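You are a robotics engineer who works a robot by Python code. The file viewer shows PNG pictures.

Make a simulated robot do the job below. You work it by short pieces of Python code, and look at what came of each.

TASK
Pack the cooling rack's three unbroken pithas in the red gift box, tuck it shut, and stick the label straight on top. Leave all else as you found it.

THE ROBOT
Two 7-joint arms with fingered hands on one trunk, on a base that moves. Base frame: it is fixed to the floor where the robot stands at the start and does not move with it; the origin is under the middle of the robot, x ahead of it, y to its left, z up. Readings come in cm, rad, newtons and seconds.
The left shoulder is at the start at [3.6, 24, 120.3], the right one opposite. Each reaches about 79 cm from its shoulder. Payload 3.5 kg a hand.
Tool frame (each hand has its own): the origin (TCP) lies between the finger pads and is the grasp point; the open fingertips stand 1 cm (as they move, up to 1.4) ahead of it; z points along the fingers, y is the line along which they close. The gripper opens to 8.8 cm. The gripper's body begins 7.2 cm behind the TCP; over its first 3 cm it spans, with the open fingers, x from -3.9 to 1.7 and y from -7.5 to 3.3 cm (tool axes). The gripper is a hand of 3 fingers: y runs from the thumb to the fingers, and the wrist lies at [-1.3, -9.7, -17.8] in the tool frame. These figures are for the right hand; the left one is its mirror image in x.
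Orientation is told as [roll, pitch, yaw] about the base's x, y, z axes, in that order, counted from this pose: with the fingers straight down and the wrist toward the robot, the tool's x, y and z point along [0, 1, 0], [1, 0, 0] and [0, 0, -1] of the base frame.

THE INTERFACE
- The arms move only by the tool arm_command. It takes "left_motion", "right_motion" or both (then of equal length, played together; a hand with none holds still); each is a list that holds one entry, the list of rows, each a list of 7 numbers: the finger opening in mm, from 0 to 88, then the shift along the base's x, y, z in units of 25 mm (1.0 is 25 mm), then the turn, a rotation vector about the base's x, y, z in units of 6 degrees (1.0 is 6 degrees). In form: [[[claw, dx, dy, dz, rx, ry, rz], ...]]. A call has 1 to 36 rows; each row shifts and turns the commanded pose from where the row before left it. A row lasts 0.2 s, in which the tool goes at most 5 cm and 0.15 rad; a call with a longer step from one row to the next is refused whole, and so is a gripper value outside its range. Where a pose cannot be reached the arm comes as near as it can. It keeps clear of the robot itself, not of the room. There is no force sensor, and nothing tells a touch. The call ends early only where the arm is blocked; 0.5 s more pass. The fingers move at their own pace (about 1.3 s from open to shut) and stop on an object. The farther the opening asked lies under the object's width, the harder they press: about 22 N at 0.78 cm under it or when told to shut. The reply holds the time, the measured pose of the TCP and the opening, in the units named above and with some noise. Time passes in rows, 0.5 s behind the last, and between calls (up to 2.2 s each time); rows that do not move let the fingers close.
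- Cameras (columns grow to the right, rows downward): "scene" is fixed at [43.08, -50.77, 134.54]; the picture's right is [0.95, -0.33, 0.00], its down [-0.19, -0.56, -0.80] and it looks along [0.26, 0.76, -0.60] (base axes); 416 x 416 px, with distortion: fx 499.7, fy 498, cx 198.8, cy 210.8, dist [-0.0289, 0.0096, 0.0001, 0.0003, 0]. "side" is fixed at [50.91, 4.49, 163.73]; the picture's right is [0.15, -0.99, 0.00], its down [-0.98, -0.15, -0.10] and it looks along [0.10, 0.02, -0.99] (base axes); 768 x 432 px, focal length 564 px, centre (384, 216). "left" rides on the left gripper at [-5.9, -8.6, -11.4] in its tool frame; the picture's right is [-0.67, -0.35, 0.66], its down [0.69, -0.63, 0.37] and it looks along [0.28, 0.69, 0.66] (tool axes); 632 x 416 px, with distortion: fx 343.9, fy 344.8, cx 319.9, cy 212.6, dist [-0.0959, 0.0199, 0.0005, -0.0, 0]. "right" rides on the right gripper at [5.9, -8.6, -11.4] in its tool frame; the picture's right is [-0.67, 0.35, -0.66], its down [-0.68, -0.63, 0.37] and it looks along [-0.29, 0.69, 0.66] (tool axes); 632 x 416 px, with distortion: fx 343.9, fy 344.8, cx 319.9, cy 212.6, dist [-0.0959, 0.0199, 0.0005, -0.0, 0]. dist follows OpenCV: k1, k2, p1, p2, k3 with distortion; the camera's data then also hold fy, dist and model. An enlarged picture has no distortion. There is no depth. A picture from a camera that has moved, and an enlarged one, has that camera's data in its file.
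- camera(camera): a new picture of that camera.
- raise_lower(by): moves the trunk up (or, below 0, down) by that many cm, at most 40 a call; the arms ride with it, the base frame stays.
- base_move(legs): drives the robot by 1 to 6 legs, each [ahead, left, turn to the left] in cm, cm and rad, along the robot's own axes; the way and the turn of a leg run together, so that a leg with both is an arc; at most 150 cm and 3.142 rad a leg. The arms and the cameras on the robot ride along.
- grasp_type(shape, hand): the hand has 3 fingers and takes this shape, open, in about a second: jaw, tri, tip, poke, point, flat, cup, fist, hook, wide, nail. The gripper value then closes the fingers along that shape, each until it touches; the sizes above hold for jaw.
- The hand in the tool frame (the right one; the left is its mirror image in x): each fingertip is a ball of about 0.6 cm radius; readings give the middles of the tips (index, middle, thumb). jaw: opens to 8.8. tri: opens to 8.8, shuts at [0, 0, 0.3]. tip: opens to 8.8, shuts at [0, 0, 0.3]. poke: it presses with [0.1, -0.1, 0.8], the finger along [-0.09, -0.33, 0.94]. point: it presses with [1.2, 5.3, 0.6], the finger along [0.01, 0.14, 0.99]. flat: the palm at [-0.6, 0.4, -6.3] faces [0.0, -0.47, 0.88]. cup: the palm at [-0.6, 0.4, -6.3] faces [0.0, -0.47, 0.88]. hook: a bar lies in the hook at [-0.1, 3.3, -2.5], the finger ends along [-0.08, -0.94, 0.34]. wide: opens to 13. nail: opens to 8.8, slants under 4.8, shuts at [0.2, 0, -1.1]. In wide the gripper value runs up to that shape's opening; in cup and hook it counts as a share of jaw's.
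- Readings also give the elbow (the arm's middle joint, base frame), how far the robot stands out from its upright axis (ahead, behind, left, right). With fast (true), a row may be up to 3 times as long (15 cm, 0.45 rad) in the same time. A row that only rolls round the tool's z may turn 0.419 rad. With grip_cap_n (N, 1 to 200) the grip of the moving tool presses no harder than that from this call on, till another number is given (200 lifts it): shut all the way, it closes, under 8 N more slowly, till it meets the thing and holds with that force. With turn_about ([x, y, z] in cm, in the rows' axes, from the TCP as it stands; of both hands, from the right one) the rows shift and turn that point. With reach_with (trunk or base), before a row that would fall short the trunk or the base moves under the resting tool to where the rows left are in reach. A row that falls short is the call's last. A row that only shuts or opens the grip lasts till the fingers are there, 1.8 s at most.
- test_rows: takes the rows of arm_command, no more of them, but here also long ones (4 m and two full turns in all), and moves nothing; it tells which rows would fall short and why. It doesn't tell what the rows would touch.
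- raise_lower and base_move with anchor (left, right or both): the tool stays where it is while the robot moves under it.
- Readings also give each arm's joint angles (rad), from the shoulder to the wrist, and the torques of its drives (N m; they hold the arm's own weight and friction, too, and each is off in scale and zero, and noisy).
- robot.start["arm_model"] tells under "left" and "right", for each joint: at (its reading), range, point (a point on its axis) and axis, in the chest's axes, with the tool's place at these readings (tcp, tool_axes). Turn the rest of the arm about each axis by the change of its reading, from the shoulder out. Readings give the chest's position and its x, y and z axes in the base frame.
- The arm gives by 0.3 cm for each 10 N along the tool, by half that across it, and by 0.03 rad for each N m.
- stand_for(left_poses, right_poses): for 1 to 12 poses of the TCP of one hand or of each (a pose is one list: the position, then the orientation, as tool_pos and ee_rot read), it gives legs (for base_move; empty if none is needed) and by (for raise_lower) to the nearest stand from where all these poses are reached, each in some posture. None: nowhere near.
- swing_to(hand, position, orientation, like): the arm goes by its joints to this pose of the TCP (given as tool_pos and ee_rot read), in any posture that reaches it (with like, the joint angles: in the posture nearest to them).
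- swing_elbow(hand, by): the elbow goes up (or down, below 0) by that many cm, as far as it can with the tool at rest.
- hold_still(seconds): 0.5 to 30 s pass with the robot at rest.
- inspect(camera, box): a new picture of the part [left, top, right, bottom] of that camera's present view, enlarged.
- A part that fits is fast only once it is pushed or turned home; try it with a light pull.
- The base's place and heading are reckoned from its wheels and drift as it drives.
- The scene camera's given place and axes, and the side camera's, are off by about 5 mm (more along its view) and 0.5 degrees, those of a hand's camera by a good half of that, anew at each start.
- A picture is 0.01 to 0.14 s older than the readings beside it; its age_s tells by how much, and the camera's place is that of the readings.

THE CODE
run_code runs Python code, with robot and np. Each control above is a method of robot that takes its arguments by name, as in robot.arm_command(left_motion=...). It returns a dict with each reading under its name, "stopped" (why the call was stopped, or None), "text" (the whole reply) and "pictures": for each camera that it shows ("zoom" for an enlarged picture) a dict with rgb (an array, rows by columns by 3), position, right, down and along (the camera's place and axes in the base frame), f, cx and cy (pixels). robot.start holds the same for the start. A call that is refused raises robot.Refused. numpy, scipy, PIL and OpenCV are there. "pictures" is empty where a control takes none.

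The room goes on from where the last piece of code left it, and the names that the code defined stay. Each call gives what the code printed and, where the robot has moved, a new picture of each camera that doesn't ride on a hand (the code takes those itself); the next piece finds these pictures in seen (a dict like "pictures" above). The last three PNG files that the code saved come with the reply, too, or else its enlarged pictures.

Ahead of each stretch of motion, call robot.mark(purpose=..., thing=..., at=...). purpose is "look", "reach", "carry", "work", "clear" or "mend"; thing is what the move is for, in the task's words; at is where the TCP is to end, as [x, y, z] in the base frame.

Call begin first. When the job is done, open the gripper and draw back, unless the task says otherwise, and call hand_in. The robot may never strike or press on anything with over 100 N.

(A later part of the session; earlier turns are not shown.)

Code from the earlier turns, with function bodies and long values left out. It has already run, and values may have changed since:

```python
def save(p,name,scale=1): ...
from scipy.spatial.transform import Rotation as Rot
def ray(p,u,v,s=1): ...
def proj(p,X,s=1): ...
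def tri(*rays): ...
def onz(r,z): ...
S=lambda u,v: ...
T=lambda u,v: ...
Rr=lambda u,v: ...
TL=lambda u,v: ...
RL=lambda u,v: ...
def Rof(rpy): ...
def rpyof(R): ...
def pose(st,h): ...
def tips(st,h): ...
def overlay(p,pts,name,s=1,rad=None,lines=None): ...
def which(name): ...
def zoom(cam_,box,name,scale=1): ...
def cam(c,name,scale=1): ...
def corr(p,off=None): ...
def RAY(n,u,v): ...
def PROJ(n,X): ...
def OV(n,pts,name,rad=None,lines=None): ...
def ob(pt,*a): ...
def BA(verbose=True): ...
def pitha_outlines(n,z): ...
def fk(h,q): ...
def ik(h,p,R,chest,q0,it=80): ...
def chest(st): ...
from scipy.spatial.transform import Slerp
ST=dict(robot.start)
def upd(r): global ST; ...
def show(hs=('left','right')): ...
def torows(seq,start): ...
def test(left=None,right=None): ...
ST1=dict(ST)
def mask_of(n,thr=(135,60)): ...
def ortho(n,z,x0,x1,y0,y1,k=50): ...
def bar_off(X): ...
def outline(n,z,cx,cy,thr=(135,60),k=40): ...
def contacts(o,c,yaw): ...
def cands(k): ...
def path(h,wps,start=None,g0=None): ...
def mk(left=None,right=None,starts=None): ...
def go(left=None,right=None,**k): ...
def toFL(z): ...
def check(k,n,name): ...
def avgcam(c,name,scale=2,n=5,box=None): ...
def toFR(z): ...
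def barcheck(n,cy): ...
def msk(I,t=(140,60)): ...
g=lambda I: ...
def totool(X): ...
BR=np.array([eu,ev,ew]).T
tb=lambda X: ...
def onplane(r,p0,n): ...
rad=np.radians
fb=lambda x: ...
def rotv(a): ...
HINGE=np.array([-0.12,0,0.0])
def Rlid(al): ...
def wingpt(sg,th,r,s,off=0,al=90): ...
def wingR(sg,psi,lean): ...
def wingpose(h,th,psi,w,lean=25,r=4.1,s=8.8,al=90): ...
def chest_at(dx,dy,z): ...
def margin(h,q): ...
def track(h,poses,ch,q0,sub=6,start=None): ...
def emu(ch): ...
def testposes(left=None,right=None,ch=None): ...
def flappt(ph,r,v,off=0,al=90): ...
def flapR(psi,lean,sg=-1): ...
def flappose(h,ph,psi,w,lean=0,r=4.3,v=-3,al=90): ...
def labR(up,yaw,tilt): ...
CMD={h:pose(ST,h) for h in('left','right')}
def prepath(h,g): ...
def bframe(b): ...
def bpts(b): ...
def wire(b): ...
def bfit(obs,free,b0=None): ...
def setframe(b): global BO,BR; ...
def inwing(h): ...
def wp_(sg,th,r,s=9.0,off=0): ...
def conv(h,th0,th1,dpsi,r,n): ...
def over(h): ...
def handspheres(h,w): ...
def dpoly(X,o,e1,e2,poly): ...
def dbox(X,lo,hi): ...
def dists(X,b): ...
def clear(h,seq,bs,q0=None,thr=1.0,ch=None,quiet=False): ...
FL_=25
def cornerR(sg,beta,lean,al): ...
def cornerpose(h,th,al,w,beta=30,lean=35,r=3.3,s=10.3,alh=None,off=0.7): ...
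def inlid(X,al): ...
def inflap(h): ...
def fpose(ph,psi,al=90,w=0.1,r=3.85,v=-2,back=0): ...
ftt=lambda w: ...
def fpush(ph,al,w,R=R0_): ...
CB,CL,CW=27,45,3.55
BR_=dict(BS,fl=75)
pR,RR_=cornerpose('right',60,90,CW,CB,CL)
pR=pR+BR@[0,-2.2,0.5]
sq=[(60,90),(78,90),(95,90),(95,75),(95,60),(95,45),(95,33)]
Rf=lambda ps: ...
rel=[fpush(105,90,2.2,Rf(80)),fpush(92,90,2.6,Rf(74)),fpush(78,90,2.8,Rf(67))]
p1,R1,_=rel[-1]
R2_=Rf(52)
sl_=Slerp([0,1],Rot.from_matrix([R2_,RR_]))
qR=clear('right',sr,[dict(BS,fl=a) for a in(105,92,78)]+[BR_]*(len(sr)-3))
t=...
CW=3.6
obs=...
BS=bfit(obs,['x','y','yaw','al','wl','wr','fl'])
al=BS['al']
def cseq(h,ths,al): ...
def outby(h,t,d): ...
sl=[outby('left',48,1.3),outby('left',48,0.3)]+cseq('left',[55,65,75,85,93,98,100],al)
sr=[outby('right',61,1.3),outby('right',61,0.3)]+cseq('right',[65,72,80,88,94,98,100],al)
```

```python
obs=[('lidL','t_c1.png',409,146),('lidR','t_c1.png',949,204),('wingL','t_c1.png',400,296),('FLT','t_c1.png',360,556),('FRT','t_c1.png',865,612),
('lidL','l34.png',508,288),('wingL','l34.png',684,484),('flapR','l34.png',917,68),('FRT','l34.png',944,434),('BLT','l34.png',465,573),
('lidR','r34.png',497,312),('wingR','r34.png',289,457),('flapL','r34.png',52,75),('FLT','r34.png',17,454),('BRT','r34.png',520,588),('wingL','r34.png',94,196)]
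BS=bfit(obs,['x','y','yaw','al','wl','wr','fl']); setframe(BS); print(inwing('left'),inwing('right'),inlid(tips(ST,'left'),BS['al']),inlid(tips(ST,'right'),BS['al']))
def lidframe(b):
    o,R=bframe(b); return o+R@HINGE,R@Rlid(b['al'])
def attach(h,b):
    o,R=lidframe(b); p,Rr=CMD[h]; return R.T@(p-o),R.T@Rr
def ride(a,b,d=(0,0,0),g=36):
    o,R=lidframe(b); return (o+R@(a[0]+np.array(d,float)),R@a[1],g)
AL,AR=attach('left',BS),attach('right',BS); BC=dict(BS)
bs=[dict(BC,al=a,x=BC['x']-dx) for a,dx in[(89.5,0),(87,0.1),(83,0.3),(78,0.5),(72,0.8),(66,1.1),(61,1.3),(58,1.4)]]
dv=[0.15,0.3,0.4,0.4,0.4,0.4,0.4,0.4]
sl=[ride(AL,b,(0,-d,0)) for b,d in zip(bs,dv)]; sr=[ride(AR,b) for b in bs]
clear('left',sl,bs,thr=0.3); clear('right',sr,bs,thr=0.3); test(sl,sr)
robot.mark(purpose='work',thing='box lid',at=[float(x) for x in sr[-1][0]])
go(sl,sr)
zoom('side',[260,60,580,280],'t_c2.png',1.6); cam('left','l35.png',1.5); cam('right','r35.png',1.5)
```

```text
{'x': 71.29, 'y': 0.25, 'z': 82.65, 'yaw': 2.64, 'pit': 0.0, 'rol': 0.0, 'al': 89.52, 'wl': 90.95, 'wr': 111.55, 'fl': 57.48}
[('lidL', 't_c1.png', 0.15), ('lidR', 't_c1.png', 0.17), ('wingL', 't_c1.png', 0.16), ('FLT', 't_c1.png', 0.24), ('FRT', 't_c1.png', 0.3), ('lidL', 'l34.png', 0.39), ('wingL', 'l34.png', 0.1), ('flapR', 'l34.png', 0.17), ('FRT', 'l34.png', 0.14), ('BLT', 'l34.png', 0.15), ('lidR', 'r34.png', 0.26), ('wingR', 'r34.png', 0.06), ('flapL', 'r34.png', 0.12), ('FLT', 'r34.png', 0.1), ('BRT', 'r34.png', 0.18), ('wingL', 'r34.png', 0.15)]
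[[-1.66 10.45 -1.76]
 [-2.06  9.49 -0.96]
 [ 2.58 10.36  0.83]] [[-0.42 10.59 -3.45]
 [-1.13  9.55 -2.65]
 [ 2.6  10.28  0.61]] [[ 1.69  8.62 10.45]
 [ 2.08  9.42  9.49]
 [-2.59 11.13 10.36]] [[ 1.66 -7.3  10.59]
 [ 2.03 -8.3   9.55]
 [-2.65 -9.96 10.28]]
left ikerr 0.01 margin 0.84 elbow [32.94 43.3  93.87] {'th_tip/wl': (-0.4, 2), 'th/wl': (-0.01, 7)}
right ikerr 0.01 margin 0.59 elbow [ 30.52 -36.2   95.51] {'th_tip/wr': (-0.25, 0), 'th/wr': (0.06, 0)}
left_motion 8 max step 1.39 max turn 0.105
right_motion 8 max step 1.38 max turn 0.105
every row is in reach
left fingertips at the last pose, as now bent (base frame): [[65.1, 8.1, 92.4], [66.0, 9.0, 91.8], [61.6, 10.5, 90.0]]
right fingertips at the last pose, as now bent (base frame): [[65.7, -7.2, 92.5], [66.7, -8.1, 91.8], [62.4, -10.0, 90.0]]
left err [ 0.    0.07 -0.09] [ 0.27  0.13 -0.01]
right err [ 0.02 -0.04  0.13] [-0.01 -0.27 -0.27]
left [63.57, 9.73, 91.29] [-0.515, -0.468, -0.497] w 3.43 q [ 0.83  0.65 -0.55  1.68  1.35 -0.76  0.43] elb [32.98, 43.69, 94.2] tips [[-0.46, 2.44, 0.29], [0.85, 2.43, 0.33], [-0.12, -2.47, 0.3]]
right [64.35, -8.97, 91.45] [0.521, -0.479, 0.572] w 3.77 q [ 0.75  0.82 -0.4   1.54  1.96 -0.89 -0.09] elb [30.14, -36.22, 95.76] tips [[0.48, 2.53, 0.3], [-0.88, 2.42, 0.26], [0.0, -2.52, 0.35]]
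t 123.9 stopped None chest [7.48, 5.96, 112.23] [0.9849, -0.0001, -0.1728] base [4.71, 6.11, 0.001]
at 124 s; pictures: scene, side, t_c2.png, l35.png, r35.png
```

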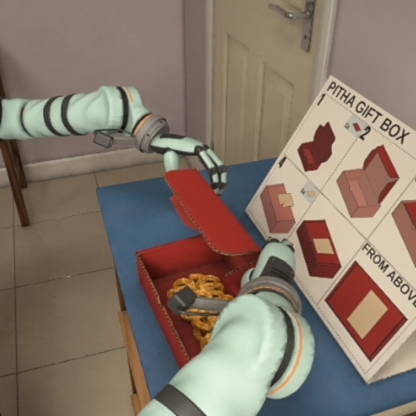

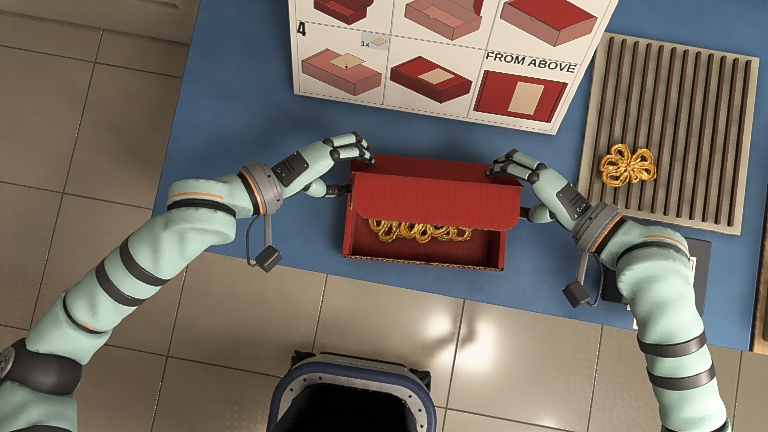

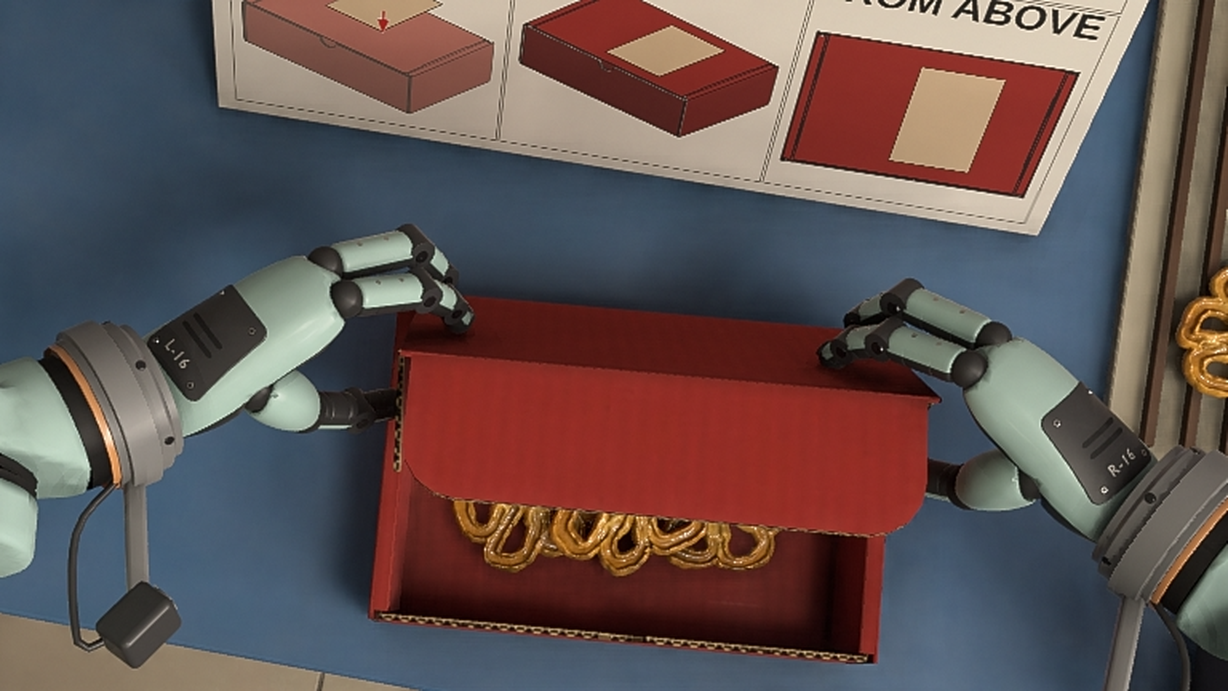

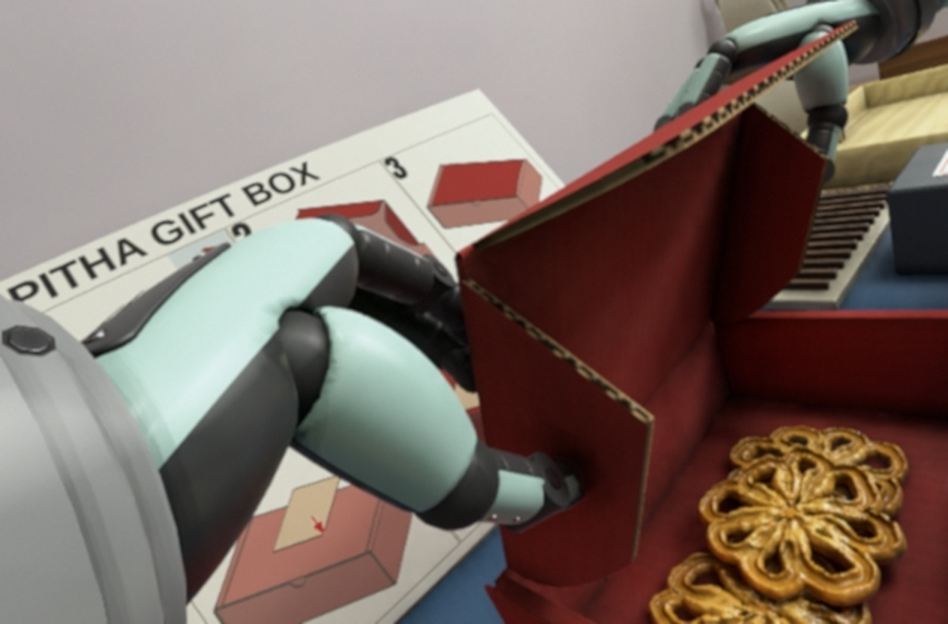

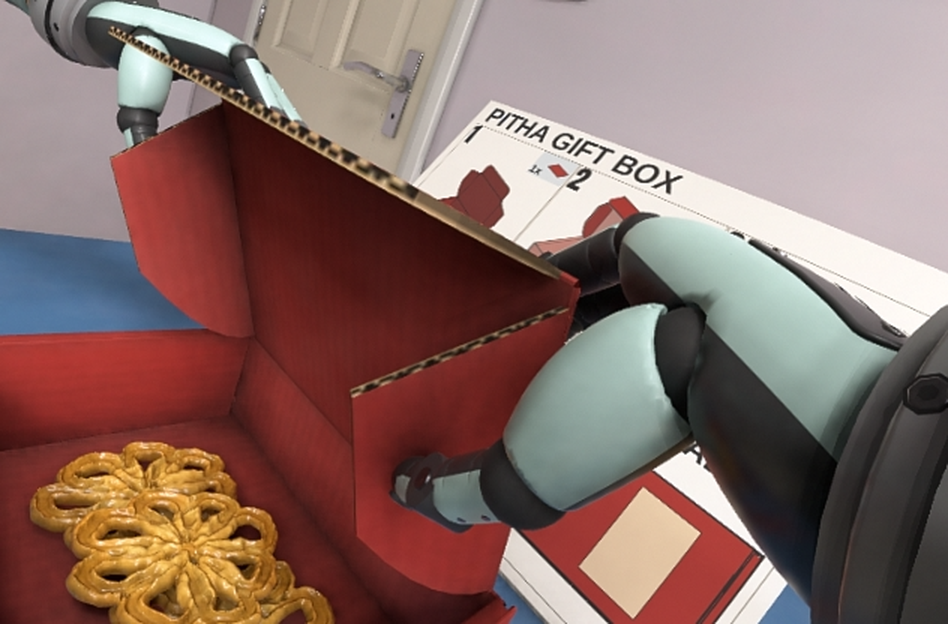

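```python
obs=[('lidL','t_c2.png',400,351),('lidR','t_c2.png',941,401),('wingL','t_c2.png',397,470),('FLT','t_c2.png',369,618),('FRT','t_c2.png',878,661),('BLT','t_c2.png',399,312),
('lidL','l35.png',460,256),('wingL','l35.png',651,418),('flapR','l35.png',855,24),('wingR','l35.png',826,157),('BLT','l35.png',486,587),
('lidR','r35.png',578,284),('wingR','r35.png',352,394),('flapL','r35.png',110,31),('BRT','r35.png',515,607),('wingL','r35.png',111,157)]
obs=[o for o in obs if o[:2]!=('BLT','t_c2.png')]
BS=bfit(obs,['x','y','yaw','al','wl','wr','fl'],dict(BS,al=63)); setframe(BS); print(inwing('left'),inwing('right'),inlid(tips(ST,'left'),BS['al']),inlid(tips(ST,'right'),BS['al']))
OV('t_c2.png',None,'o1.png',lines=wire(BS))
zoom('left',[290,340,420,416],'l35z.png',1.5)
```

```text
{'x': 68.67, 'y': -0.28, 'z': 82.65, 'yaw': 3.71, 'pit': 0.0, 'rol': 0.0, 'al': 69.59, 'wl': 88.99, 'wr': 113.93, 'fl': 57.78}
[('lidL', 't_c2.png', 0.18), ('lidR', 't_c2.png', 0.25), ('wingL', 't_c2.png', 0.09), ('FLT', 't_c2.png', 0.16), ('FRT', 't_c2.png', 0.14), ('lidL', 'l35.png', 0.11), ('wingL', 'l35.png', 0.01), ('flapR', 'l35.png', 0.16), ('wingR', 'l35.png', 0.24), ('BLT', 'l35.png', 0.19), ('lidR', 'r35.png', 0.03), ('wingR', 'r35.png', 0.06), ('flapL', 'r35.png', 0.27), ('BRT', 'r35.png', 0.17), ('wingL', 'r35.png', 0.13)]
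[[-0.84 10.07 -1.64]
 [-1.4   9.2  -0.84]
 [ 3.3   9.06  0.83]] [[ 0.88 10.39 -3.49]
 [ 0.05  9.54 -2.82]
 [ 3.81  9.23  0.49]] [[ 0.81  8.7  10.07]
 [ 1.39  9.49  9.2 ]
 [-3.29 11.23  9.06]] [[ 0.61 -6.8  10.39]
 [ 1.1  -7.75  9.54]
 [-3.68 -9.25  9.23]]
at 124 s; pictures: o1.png, l35z.png
```

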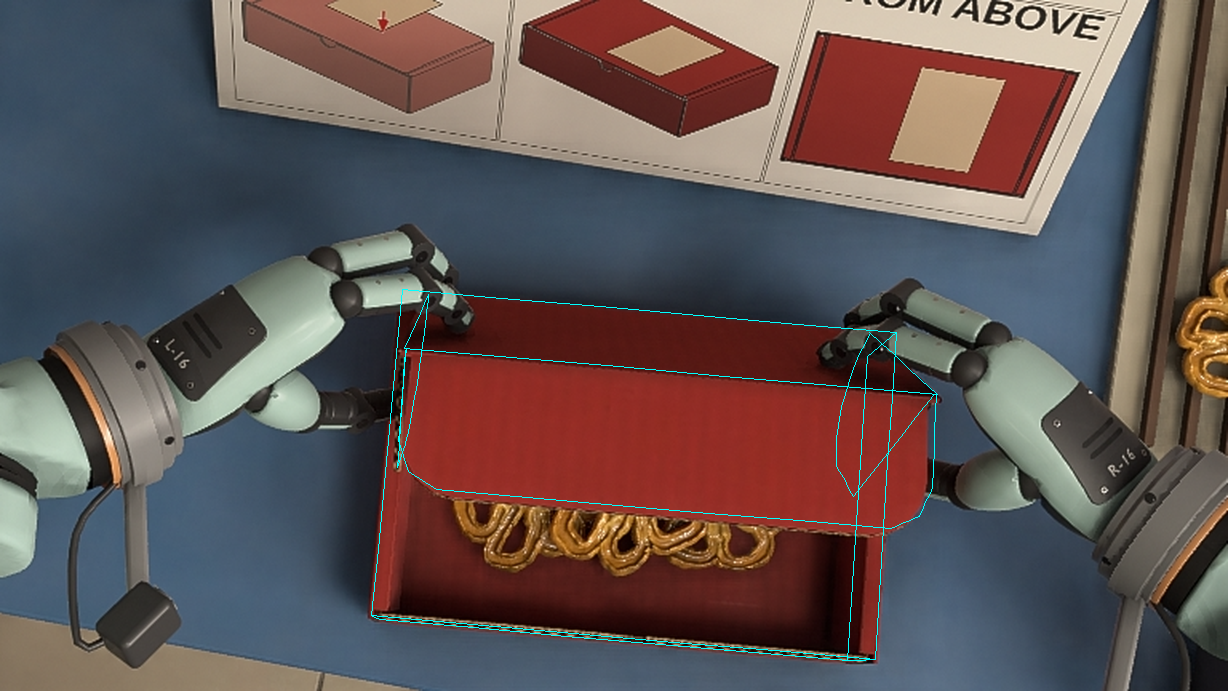

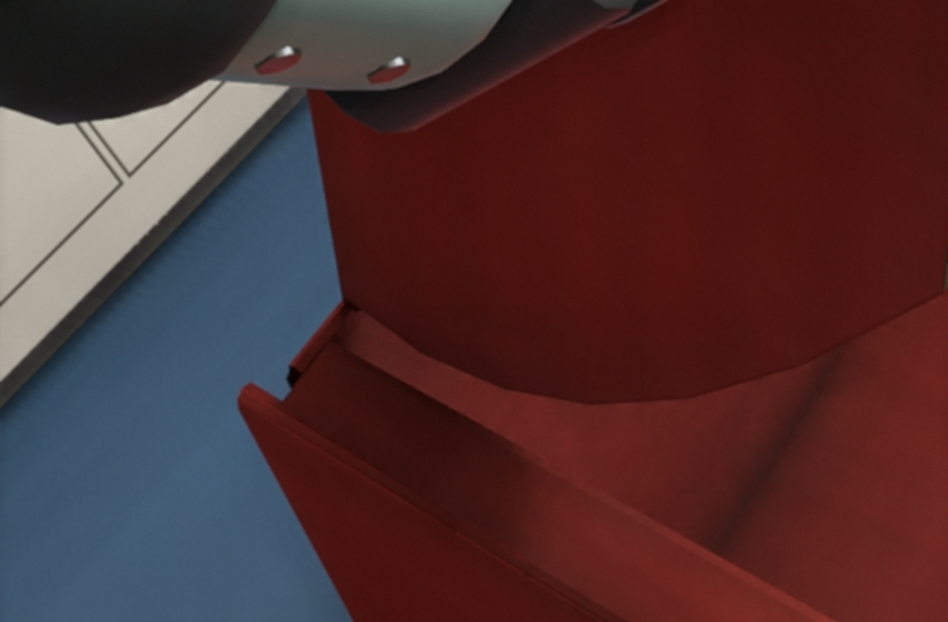

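```python
def gravcols(h,st):
    cp,cR=chest(st); x,Rx,pts,axs=fk(h,st[h+'_joint angles']); pts=pts@cR.T+cp; axs=axs@cR.T; x=cR@x+cp; Rx=cR@Rx
    m=-1 if h=='left' else 1
    bodies=[((pts[1]+pts[3])/2,3),((pts[3]+pts[5])/2,4),(pts[5],6),(x+Rx@[-0.3*m,-5.5,-11],7)]
    A=np.array([[ (axs[j]@np.cross((c-pts[j])/100,[0,0,9.81]) if j<n else 0) for c,n in bodies] for j in range(7)])
    J=np.cross(axs,(x-pts)/100); return A,J
As=[];ys=[]
for s_ in(robot.start,ST1):
    for h in('left','right'): As.append(gravcols(h,s_)[0]); ys.append(s_[h+'_joint torques'])
from scipy.optimize import nnls
MASS,_=nnls(np.vstack(As),np.concatenate(ys)); print(MASS,[(a@MASS-y) for a,y in zip(As,ys)])
def force(h,st=None):
    st=st or ST; A,J=gravcols(h,st); r=np.array(st[h+'_joint torques'])-A@MASS; w=1/np.array([.7,.7,.5,.5,.08,.08,.06])
    F=np.linalg.lstsq(J*w[:,None],r*w,rcond=None)[0]; return F,r
for h in('left','right'): print(h,'force by hand',force(h))
```

```text
[2.11 2.35 0.   0.59] [array([-0.31, -0.08, -0.06,  0.12,  0.04, -0.11,  0.11]), array([ 0.49, -0.02,  0.01, -0.17, -0.04, -0.08, -0.06]), array([ 0.16, -0.12, -0.56, -0.16,  0.04, -0.24,  0.13]), array([ 0.89, -0.59, -0.14, -0.55, -0.06, -0.12, -0.06])]
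left force by hand (array([ 1.57, -3.16, -1.25]), array([ 0.73, -0.9 , -0.82, -0.38,  0.11,  0.09, -0.13]))
right force by hand (array([-1.74, -0.47, -1.61]), array([-2.23,  0.46, -1.17, -0.25, -0.06, -0.38, -0.03]))
at 124 s; pictures: none, as the robot has not moved
```

```python
AL,AR=attach('left',BS),attach('right',BS); BC=dict(BS)
def ride2(h,a,b,d,back,g=36):
    th=a[0]+a[1]@np.array([0,-2.45,0.25]); Rb=rotv([0,rad(back),0])@a[1]
    return ride((th-Rb@np.array([0,-2.45,0.25]),Rb),b,d,g)
als=[68,64.5,60,55,50,45,41,38]; bs=[dict(BC,al=a) for a in als]; fr=[(69.6-a)/31.6 for a in als]
sl=[ride2('left',AL,b,(0.05*f,-0.2*min(1,3*f),-0.15-0.55*f),7*f) for b,f in zip(bs,fr)]; sr=[ride2('right',AR,b,(0.05*f,0,-0.15-0.55*f),7*f) for b,f in zip(bs,fr)]
clear('left',sl,bs,thr=0.8); clear('right',sr,bs,thr=1.5); test(sl,sr)
robot.mark(purpose='work',thing='box lid',at=[float(x) for x in sr[-1][0]])
go(sl,sr)
for h in('left','right'): print(h,force(h)[0])
zoom('side',[260,90,580,310],'t_c3.png',1.6); cam('left','l36.png',1.5); cam('right','r36.png',1.5)
```

```text
left ikerr 0.02 margin 0.74 elbow [27.1  43.83 89.42] {'idx_tip/lid': (0.04, 0), 'idx/lid': (0.16, 0), 'mid_tip/lid': (0.67, 0), 'th_tip/wl': (-0.1, 3), 'th/wl': (0.29, 3)}
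right ikerr 0.01 margin 0.85 elbow [ 23.37 -33.01  87.91] {'idx_tip/lid': (-0.32, 0), 'idx/lid': (-0.2, 0), 'mid_tip/lid': (0.27, 0), 'mid/lid': (0.61, 0), 'palm_tip/lid': (0.88, 2), 'palm/lid': (1.2, 5), 'idx/wr': (0.77, 0), 'th_tip/wr': (-0.3, 7), 'th/wr': (0.02, 7), 'palm_tip/wr': (1.21, 3), 'idx/flap': (0.59, 0), 'palm_tip/flap': (0.95, 2), 'palm/flap': (1.29, 5), 'palm/wr': (1.46, 6)}
left_motion 8 max step 0.82 max turn 0.068
right_motion 8 max step 0.84 max turn 0.068
every row is in reach
left fingertips at the last pose, as now bent (base frame): [[61.4, 7.7, 88.8], [62.5, 8.6, 88.6], [59.2, 10.2, 85.2]]
right fingertips at the last pose, as now bent (base frame): [[62.2, -7.4, 88.7], [63.3, -8.3, 88.5], [60.2, -10.1, 85.0]]
left err [-0.08  0.06 -0.1 ] [-0.01  0.22 -0.14]
right err [ 0.02 -0.07  0.15] [ 0.25 -0.22 -0.3 ]
left [60.4, 9.32, 87.2] [-0.194, -0.812, -0.696] w 3.54 q [ 0.6   0.61 -0.59  1.77  1.07 -0.32 -0.02] elb [26.72, 44.16, 89.37] tips [[-0.46, 2.44, 0.29], [0.85, 2.43, 0.33], [-0.01, -2.45, 0.28]]
right [61.35, -9.2, 87.17] [0.218, -0.837, 0.76] w 3.3 q [ 0.44  0.58 -0.16  1.63  2.01 -0.81 -0.78] elb [23.1, -33.1, 87.93] tips [[0.47, 2.34, 0.3], [-0.88, 2.42, 0.26], [0.02, -2.49, 0.29]]
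t 126.2 stopped None chest [7.22, 5.88, 112.14] [0.9851, -0.0001, -0.172] base [4.71, 6.11, 0.001]
left [ 2.03 -2.78  0.23]
right [ 0.56  1.84 -2.36]
at 126 s; pictures: scene, side, t_c3.png, l36.png, r36.png
```

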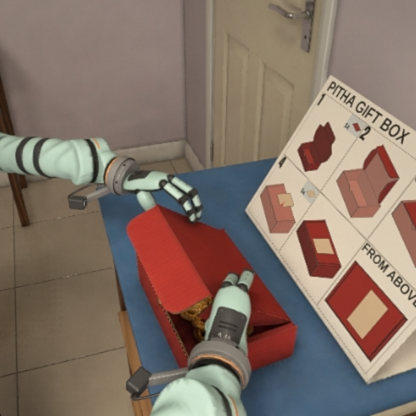

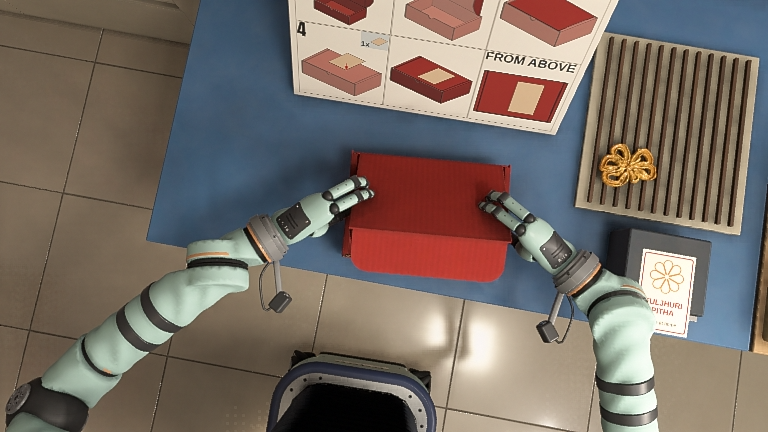

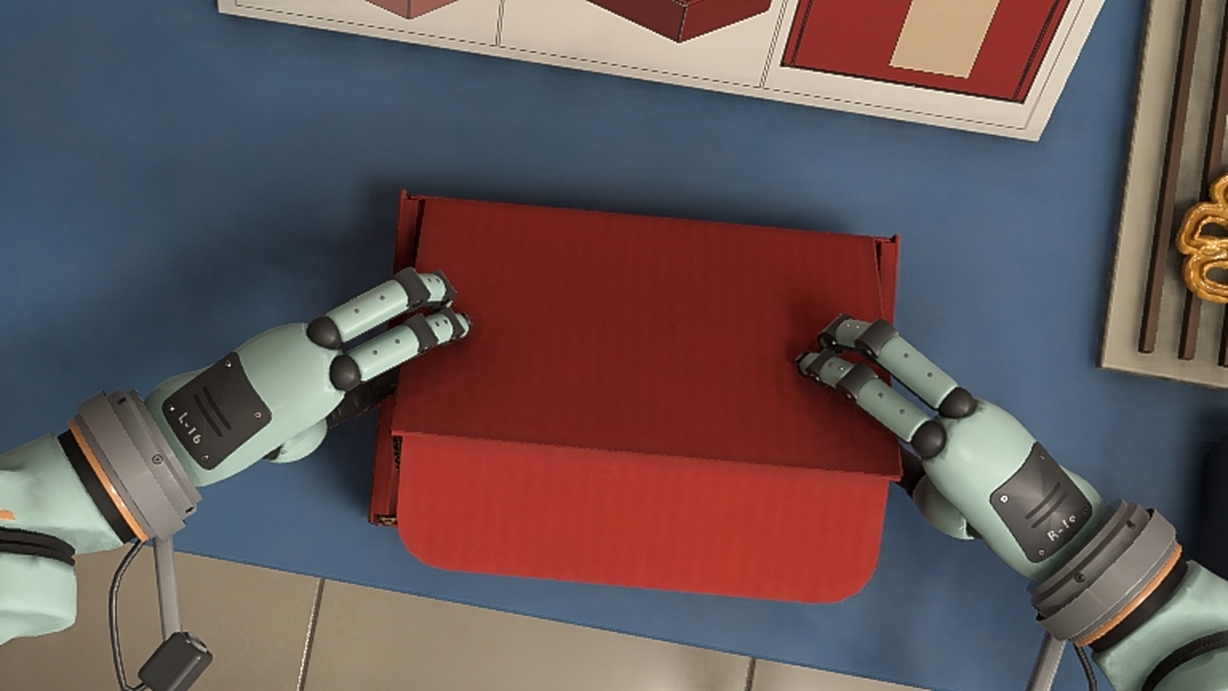

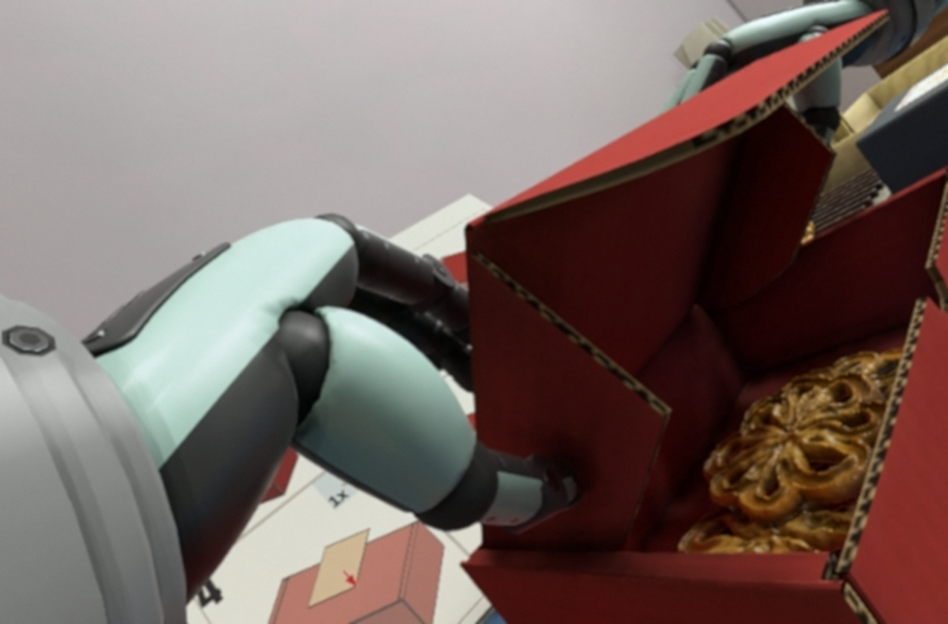

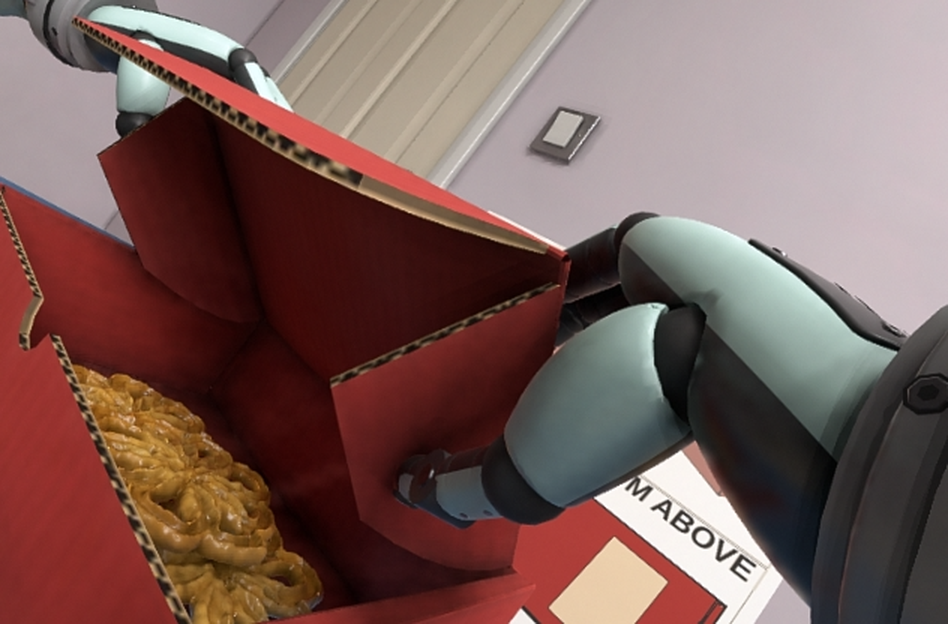

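```python
obs=[('lidL','t_c3.png',391,432),('lidR','t_c3.png',903,479),('FLT','t_c3.png',369,524),('BLT','t_c3.png',402,190),('BRT','t_c3.png',899,236),
('lidL','l36.png',469,228),('wingL','l36.png',670,412),('flapR','l36.png',885,13),('wingR','l36.png',833,153),('BLT','l36.png',463,565),('FLT','l36.png',846,582),
('lidR','r36.png',569,260),('wingR','r36.png',332,383),('flapL','r36.png',74,19),('BRT','r36.png',535,582),('wingL','r36.png',98,156)]
BS=bfit(obs,['x','y','yaw','al','wl','wr','fl'],dict(BS,al=38)); setframe(BS); print(inwing('left'),inwing('right'),inlid(tips(ST,'left'),BS['al']),inlid(tips(ST,'right'),BS['al']))
AL,AR=attach('left',BS),attach('right',BS); BC=dict(BS)
BT=dict(BC,x=68.6,y=5.2,yaw=0.3,al=BC['al']-2)
def mix(a,b,s): return {k:a[k]+(b[k]-a[k])*s for k in a}
ss=[0.5*s+0.5*(3*s*s-2*s**3) for s in np.arange(1,8)/7]; bs=[mix(BC,BT,s) for s in ss]
sl=[ride(AL,b,(0,0.0,0),36) for b in bs]; sr=[ride(AR,b,(0,-0.5*s,0),36) for b,s in zip(bs,ss)]
clear('left',sl,bs,thr=0.5); clear('right',sr,bs,thr=0.5); test(sl,sr)
```

```text
{'x': 68.71, 'y': -0.3, 'z': 82.65, 'yaw': 3.68, 'pit': 0.0, 'rol': 0.0, 'al': 37.69, 'wl': 92.04, 'wr': 115.95, 'fl': 57.08}
[('lidL', 't_c3.png', 0.19), ('lidR', 't_c3.png', 0.23), ('FLT', 't_c3.png', 0.22), ('BLT', 't_c3.png', 0.2), ('BRT', 't_c3.png', 0.12), ('lidL', 'l36.png', 0.04), ('wingL', 'l36.png', 0.09), ('flapR', 'l36.png', 0.11), ('wingR', 'l36.png', 0.13), ('BLT', 'l36.png', 0.2), ('FLT', 'l36.png', 0.18), ('lidR', 'r36.png', 0.11), ('wingR', 'r36.png', 0.08), ('flapL', 'r36.png', 0.31), ('BRT', 'r36.png', 0.03), ('wingL', 'r36.png', 0.19)]
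[[-0.8   9.   -1.87]
 [-1.29  8.06 -1.1 ]
 [ 3.23  8.45  0.88]] [[ 0.9   9.15 -3.39]
 [ 0.03  8.26 -2.85]
 [ 3.63  8.62  0.58]] [[ 0.87  8.51  9.  ]
 [ 1.33  9.3   8.06]
 [-3.26 11.11  8.45]] [[ 0.68 -6.91  9.15]
 [ 1.22 -7.77  8.26]
 [-3.52 -9.28  8.62]]
left ikerr 0.02 margin 0.75 elbow [ 31.42  51.1  102.  ] {'idx_tip/lid': (0.19, 0), 'idx/lid': (0.37, 6), 'th_tip/wl': (0.08, 0), 'th/wl': (0.47, 6)}
right ikerr 0.02 margin 0.80 elbow [ 22.85 -30.7   86.37] {'idx_tip/lid': (-0.16, 0), 'idx/lid': (0.0, 0), 'mid_tip/lid': (0.32, 0), 'th_tip/wr': (-0.15, 0), 'th/wr': (0.16, 0)}
left_motion 7 max step 1.06 max turn 0.012
right_motion 7 max step 0.98 max turn 0.012
every row is in reach
left fingertips at the last pose, as now bent (base frame): [[61.6, 13.6, 88.6], [62.7, 14.4, 88.4], [59.7, 16.2, 84.9]]
right fingertips at the last pose, as now bent (base frame): [[61.4, -2.1, 88.3], [62.5, -3.0, 88.3], [59.5, -4.5, 84.7]]
at 126 s; pictures: scene, side
```

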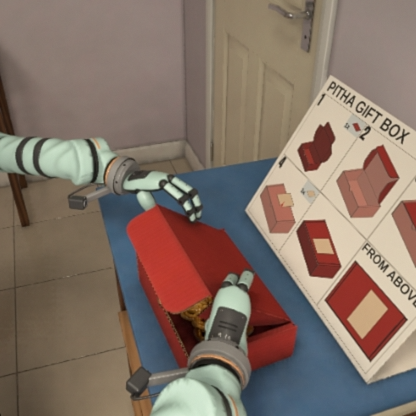

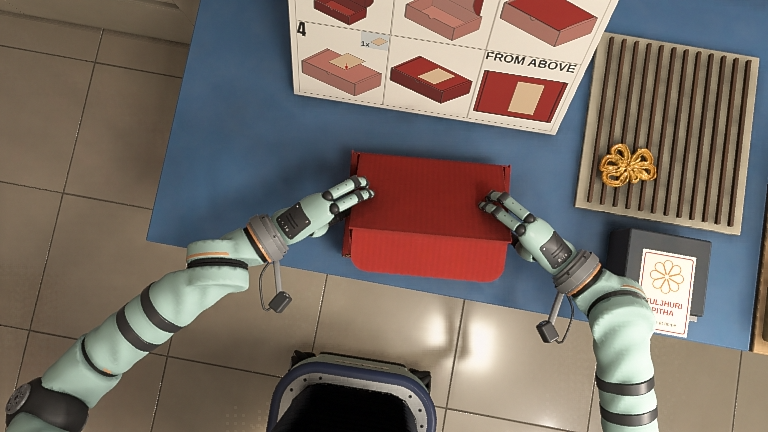

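```python
robot.mark(purpose='mend',thing='red gift box',at=[float(x) for x in sr[-1][0]])
go(sl,sr)
zoom('side',[240,90,560,310],'t_c4.png',1.6); cam('left','l37.png',1.5); cam('right','r37.png',1.5)
```

```text
left err [ 0.09 -0.11 -0.19] [ 0.21  0.09 -0.15]
right err [ 0.19 -0.1   0.14] [0.04 0.01 0.19]
left [60.88, 15.12, 86.85] [-0.152, -0.836, -0.786] w 3.58 q [ 0.96  1.05 -1.21  1.74  1.17  0.31 -0.03] elb [31.35, 51.17, 102.28] tips [[-0.49, 2.46, 0.39], [0.85, 2.43, 0.33], [0.02, -2.34, 0.18]]
right [60.76, -3.78, 86.89] [0.184, -0.858, 0.735] w 3.75 q [ 0.43  0.5  -0.26  1.73  1.73 -0.62 -0.69] elb [22.57, -30.79, 86.54] tips [[0.44, 2.36, 0.3], [-0.88, 2.42, 0.26], [0.05, -2.57, 0.21]]
t 128.9 stopped None chest [7.33, 6.07, 112.31] [0.985, -0.0001, -0.1727] base [4.71, 6.11, 0.001]
at 129 s; pictures: scene, side, t_c4.png, l37.png, r37.png
```

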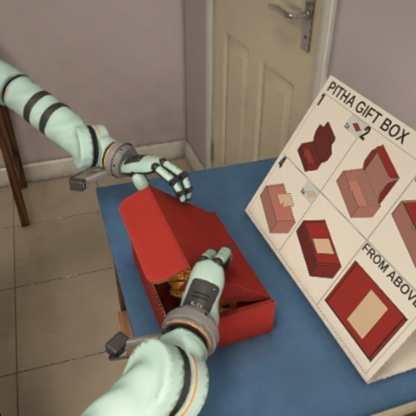

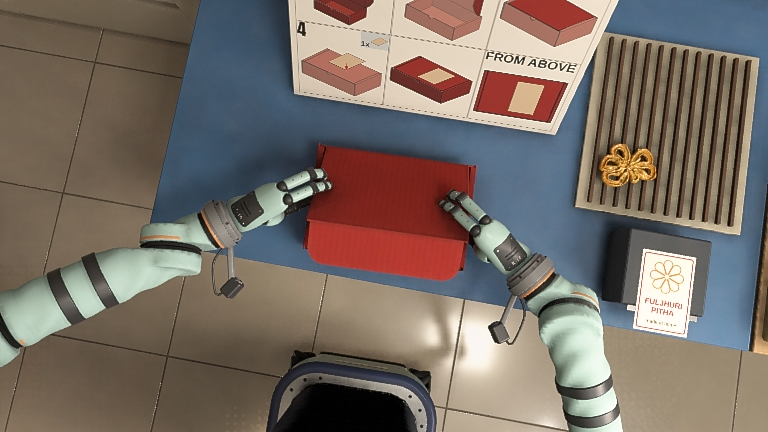

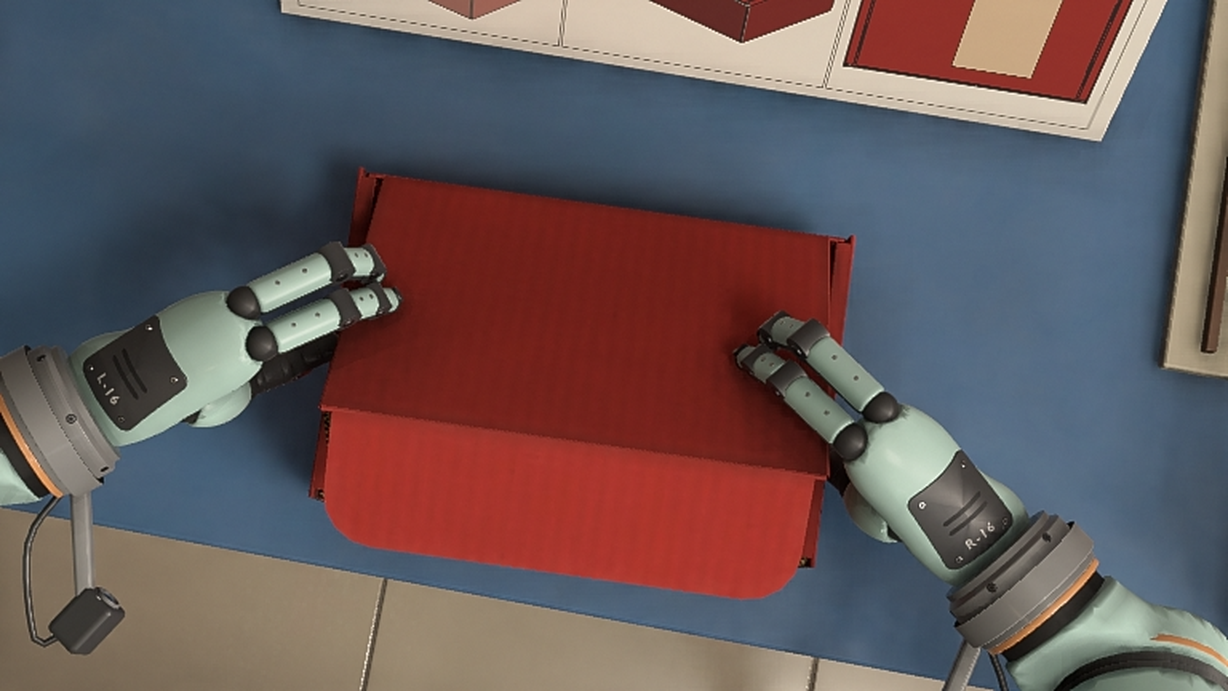

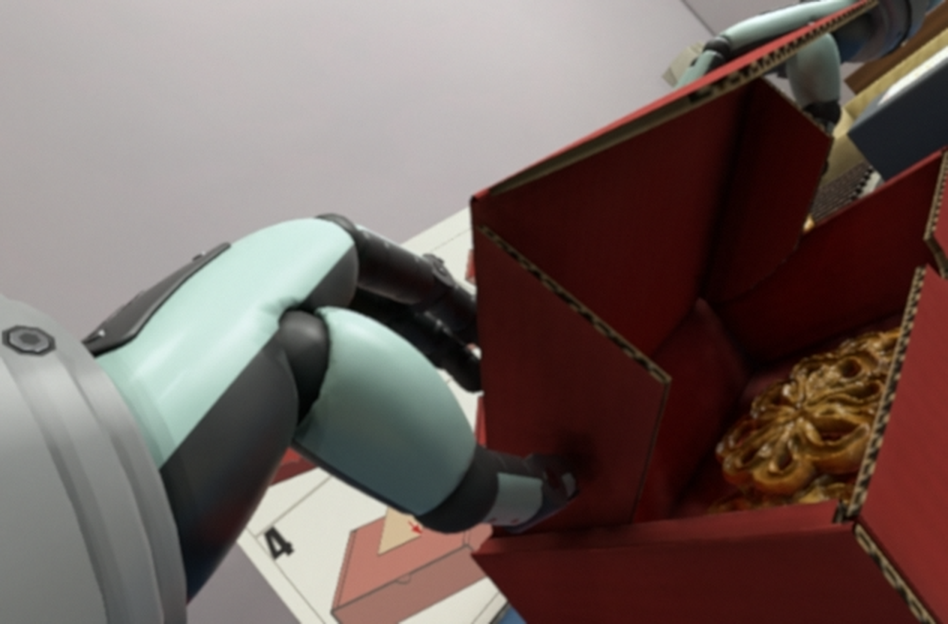

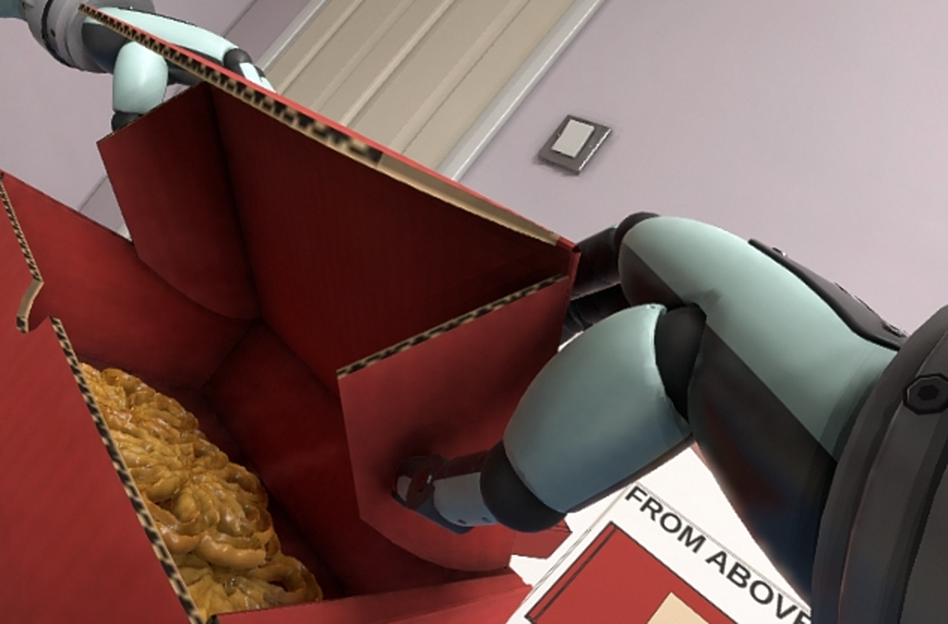

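```python
obs=[('lidL','t_c4.png',320,407),('lidR','t_c4.png',829,478),('FLT','t_c4.png',308,497),('FRT','t_c4.png',815,567),('BLT','t_c4.png',360,167),('BRT','t_c4.png',856,237),
('lidL','l37.png',473,198),('wingL','l37.png',668,380),('wingR','l37.png',831,139),('BLT','l37.png',472,553),('FLT','l37.png',855,522),
('lidR','r37.png',578,250),('wingR','r37.png',339,373),('flapL','r37.png',80,7),('BRT','r37.png',534,594),('wingL','r37.png',98,143)]
BS=bfit(obs,['x','y','yaw','al','wl','wr','fl'],BT); setframe(BS); print(inlid(tips(ST,'left'),BS['al']),inlid(tips(ST,'right'),BS['al']))
def frontpose(ph,al,beta,r=3.4,v=3.0,extra=0,offF=0.7):
    th=flappt(ph,r,v,0.7,90)-HINGE; Lg=(offF-th[0])/np.cos(rad(beta))+extra
    y=np.array([np.cos(rad(beta)),0,-np.sin(rad(beta))]); z=np.array([-np.sin(rad(beta)),0,-np.cos(rad(beta))]); R=Rlid(al)@np.array([np.cross(y,z),y,z]).T
    p=HINGE+Rlid(al)@th-R@np.array([0,-Lg/2,0.27])
    return fb(p),BR@R,(Lg-1.2)*10
FS=[(60,36,50),(72,35,45),(85,33,39),(97,30,34),(108,27,30),(108,22,30),(103,17,30)]
SF=[frontpose(*a) for a in FS]
for a,s in zip(FS,SF): print(a,s[0],rpyof(s[1]),round(s[2],1),inlid(s[0]+s[1]@[0,0.6+s[2]/20,0.3],a[1]))
p0,R0_=CMD['right']; pF,RF,gF=SF[0]; sl_=Slerp([0,1],Rot.from_matrix([R0_,RF]))
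sr=path('right',[(p0+BR@[-0.3,-2.2,1.2],sl_(0.08).as_matrix(),40,3),(fb([-11,-10.5,11.5]),sl_(0.4).as_matrix(),44,4),(fb([-14,-2,13.2]),sl_(0.8).as_matrix(),gF,4),(pF-2.2*RF[:,2],RF,gF,3),(pF-0.7*RF[:,2],RF,gF,2)])
BS2=dict(BS,wr=89,wl=89)
q=clear('right',sr,BS2); print(q)
clear('right',SF,[dict(BS2,fl=a,al=b) for a,b,c in FS],q0=q)
def backpose(pitch,lean,v=6,w=-2.2,gap=0):
    y=np.array([np.cos(rad(pitch)),0,-np.sin(rad(pitch))]); z0=np.array([-np.sin(rad(pitch)),0,-np.cos(rad(pitch))])
    z=z0*np.cos(rad(lean))+np.array([0,-1,0])*np.sin(rad(lean)); R=np.array([np.cross(y,z),y,z]).T
    return fb(np.array([0.6+gap,v,w])-R@np.array([0,-0.62,0.22])),BR@R
for pitch,lean in[(20,45),(30,45),(30,55),(38,55),(35,62)]:
    g=backpose(pitch,lean); q0=track('left',[g],chest(ST),ST['left_joint angles'],sub=12)[0][0]; print(pitch,lean,q0,end=' '); clear('left',[(*g,0)],BS2,q0=q0,thr=0.6)
```

```text
{'x': 68.5, 'y': 4.63, 'z': 82.65, 'yaw': 0.68, 'pit': 0.0, 'rol': 0.0, 'al': 37.45, 'wl': 87.82, 'wr': 116.0, 'fl': 58.21}
[('lidL', 't_c4.png', 0.27), ('lidR', 't_c4.png', 0.2), ('FLT', 't_c4.png', 0.26), ('FRT', 't_c4.png', 0.16), ('BLT', 't_c4.png', 0.2), ('BRT', 't_c4.png', 0.15), ('lidL', 'l37.png', 0.04), ('wingL', 'l37.png', 0.1), ('wingR', 'l37.png', 0.05), ('BLT', 'l37.png', 0.22), ('FLT', 'l37.png', 0.21), ('lidR', 'r37.png', 0.08), ('wingR', 'r37.png', 0.11), ('flapL', 'r37.png', 0.3), ('BRT', 'r37.png', 0.32), ('wingL', 'r37.png', 0.2)]
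[[ 0.69  8.86  8.66]
 [ 1.22  9.73  7.78]
 [-3.24 11.6   8.08]] [[ 0.56 -6.82  8.95]
 [ 1.1  -7.67  8.1 ]
 [-3.71 -9.26  8.41]]
(60, 36, 50) [55.6   7.47 91.  ] [ 0.   -0.07  0.01] 39.3 [ 0.68  3.   13.06]
(72, 35, 45) [55.71  7.48 90.32] [ 0.   -0.17  0.01] 40.6 [ 0.68  3.   12.68]
(85, 33, 39) [55.75  7.48 89.47] [ 0.   -0.31  0.01] 39.8 [ 0.68  3.   12.41]
(97, 30, 34) [55.78  7.48 88.49] [ 0.   -0.45  0.01] 38.2 [ 0.68  3.   12.15]
(108, 27, 30) [55.89  7.48 87.61] [ 0.   -0.58  0.01] 35.9 [ 0.69  3.   11.89]
(108, 22, 30) [55.5   7.47 86.5 ] [ 0.   -0.66  0.01] 35.9 [ 0.68  3.   11.89]
(103, 17, 30) [54.93  7.47 85.44] [ 0.   -0.75  0.01] 36.2 [ 0.68  3.   12.18]
right ikerr 0.02 margin 0.28 elbow [ 33.55 -13.33  90.71] {'idx_tip/lid': (-0.22, 0), 'idx/lid': (-0.07, 0), 'mid_tip/lid': (0.12, 15), 'mid/lid': (0.63, 15), 'th_tip/wr': (-0.38, 1), 'th/wr': (-0.72, 0), 'th_tip/lid': (0.42, 5), 'th/lid': (0.69, 5), 'th_tip/flap': (0.29, 15), 'th/flap': (0.68, 5), 'idx_tip/flap': (0.7, 15), 'idx/flap': (0.78, 15), 'mid_tip/flap': (0.7, 15)}
[ 0.91  0.03 -0.54  1.85  0.86 -2.42  1.67]
right ikerr 0.01 margin 0.45 elbow [ 32.16 -22.45  89.47] {'idx_tip/lid': (-0.07, 1), 'idx/lid': (0.21, 4), 'mid_tip/lid': (-0.07, 1), 'mid/lid': (0.4, 6), 'idx/flap': (0.98, 0), 'th_tip/flap': (-0.0, 5), 'th/flap': (0.43, 4), 'th_tip/front': (0.41, 6), 'th/front': (0.8, 6)}
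20 45 [ 1.09  0.46 -0.7   0.97  1.58 -1.04  1.05] left ikerr 0.01 margin 0.87 elbow [38.41 36.2  97.4 ] {'th_tip/back': (-0.02, 0), 'th/back': (-0.56, 0), 'th/lid': (-0.6, 0)}
30 45 [ 1.2   0.42 -0.77  0.74  1.8  -1.18  1.04] left ikerr 0.00 margin 0.71 elbow [40.22 33.78 99.84] {'th_tip/back': (-0.02, 0), 'th/back': (-0.17, 0), 'th/lid': (-0.2, 0)}
30 55 [ 1.16  0.49 -0.87  0.82  1.96 -0.99  0.99] left ikerr 0.02 margin 0.78 elbow [39.39 36.12 99.11] {'th_tip/back': (-0.02, 0), 'th/back': (-0.36, 0), 'th/sideL': (0.51, 0), 'th/lid': (-0.35, 0), 'th/wl': (0.24, 0)}
38 55 [ 1.22  0.41 -0.83  0.61  2.05 -1.17  1.02] left ikerr 0.01 margin 0.58 elbow [ 40.44  33.31 100.17] {'mid_tip/back': (0.52, 0), 'th_tip/back': (-0.02, 0), 'th/back': (-0.1, 0), 'th/lid': (-0.08, 0), 'th/wl': (0.51, 0)}
35 62 [ 1.36  0.57 -1.52  0.77  2.78 -0.75  0.71] left ikerr 0.00 margin 0.09 elbow [ 41.26  36.42 103.74] {'mid_tip/back': (0.56, 0), 'th_tip/back': (-0.02, 0), 'th/back': (-0.41, 0), 'th/sideL': (0.05, 0), 'th/lid': (-0.44, 0), 'th/wl': (-0.15, 0)}
at 129 s; pictures: none, as the robot has not moved
```

```python
pF,RF,gF=frontpose(66,36.5,45); sl_=Slerp([0,1],Rot.from_matrix([R0_,RF]))
sr=path('right',[(p0+BR@[-0.3,-2.6,1.2],sl_(0.08).as_matrix(),gF,3),(fb([-11,-11,12.3]),sl_(0.42).as_matrix(),gF,4),(fb([-13.6,-2.5,13.6]),sl_(0.82).as_matrix(),gF,4),(pF-2.2*RF[:,2],RF,gF,3),(pF,RF,gF,3)],g0=gF)
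clear('right',sr,BS2); test(right=sr)
robot.mark(purpose='reach',thing='front flap of the box lid',at=[float(x) for x in pF])
go(right=sr)
zoom('side',[240,90,560,310],'t_c5.png',1.6); cam('left','l38.png',1.5); zoom('scene',[100,150,300,380],'s_c5.png',2)
```

```text
right ikerr 0.02 margin 0.26 elbow [ 32.57 -14.02  89.68] {'idx_tip/lid': (-0.29, 16), 'idx/lid': (-0.06, 0), 'mid_tip/lid': (-0.29, 16), 'mid/lid': (0.21, 16), 'th_tip/wr': (-0.14, 0), 'th/wr': (-0.62, 0), 'mid_tip/wr': (0.9, 1), 'idx_tip/wr': (0.99, 2), 'idx/wr': (0.99, 2), 'th_tip/lid': (0.76, 5), 'th_tip/flap': (-0.64, 16), 'idx_tip/flap': (0.68, 15), 'idx/flap': (0.68, 15), 'mid_tip/flap': (0.68, 15), 'mid/flap': (0.91, 15), 'th/flap': (-0.07, 16)}
right_motion 17 max step 2.89 max turn 0.108
every row is in reach
right fingertips at the last pose, as now bent (base frame): [[58.0, 8.0, 91.0], [58.0, 6.6, 91.0], [53.1, 7.5, 90.4]]
right err [-0.19  0.23  0.11] [-0.17 -0.1  -0.14]
right [55.46, 7.71, 91.07] [-0.003, -0.15, 0.01] w 3.81 q [ 0.99  0.21 -0.74  1.91  0.94 -2.35  1.87] elb [36.13, -17.57, 93.04] tips [[0.52, 2.52, 0.22], [-0.85, 2.52, 0.2], [-0.03, -2.58, 0.17]]
t 132.8 stopped None chest [7.38, 6.14, 112.21] [0.9849, -0.0003, -0.1731] base [4.71, 6.11, 0.001]
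at 133 s; pictures: scene, side, t_c5.png, l38.png, s_c5.png
```

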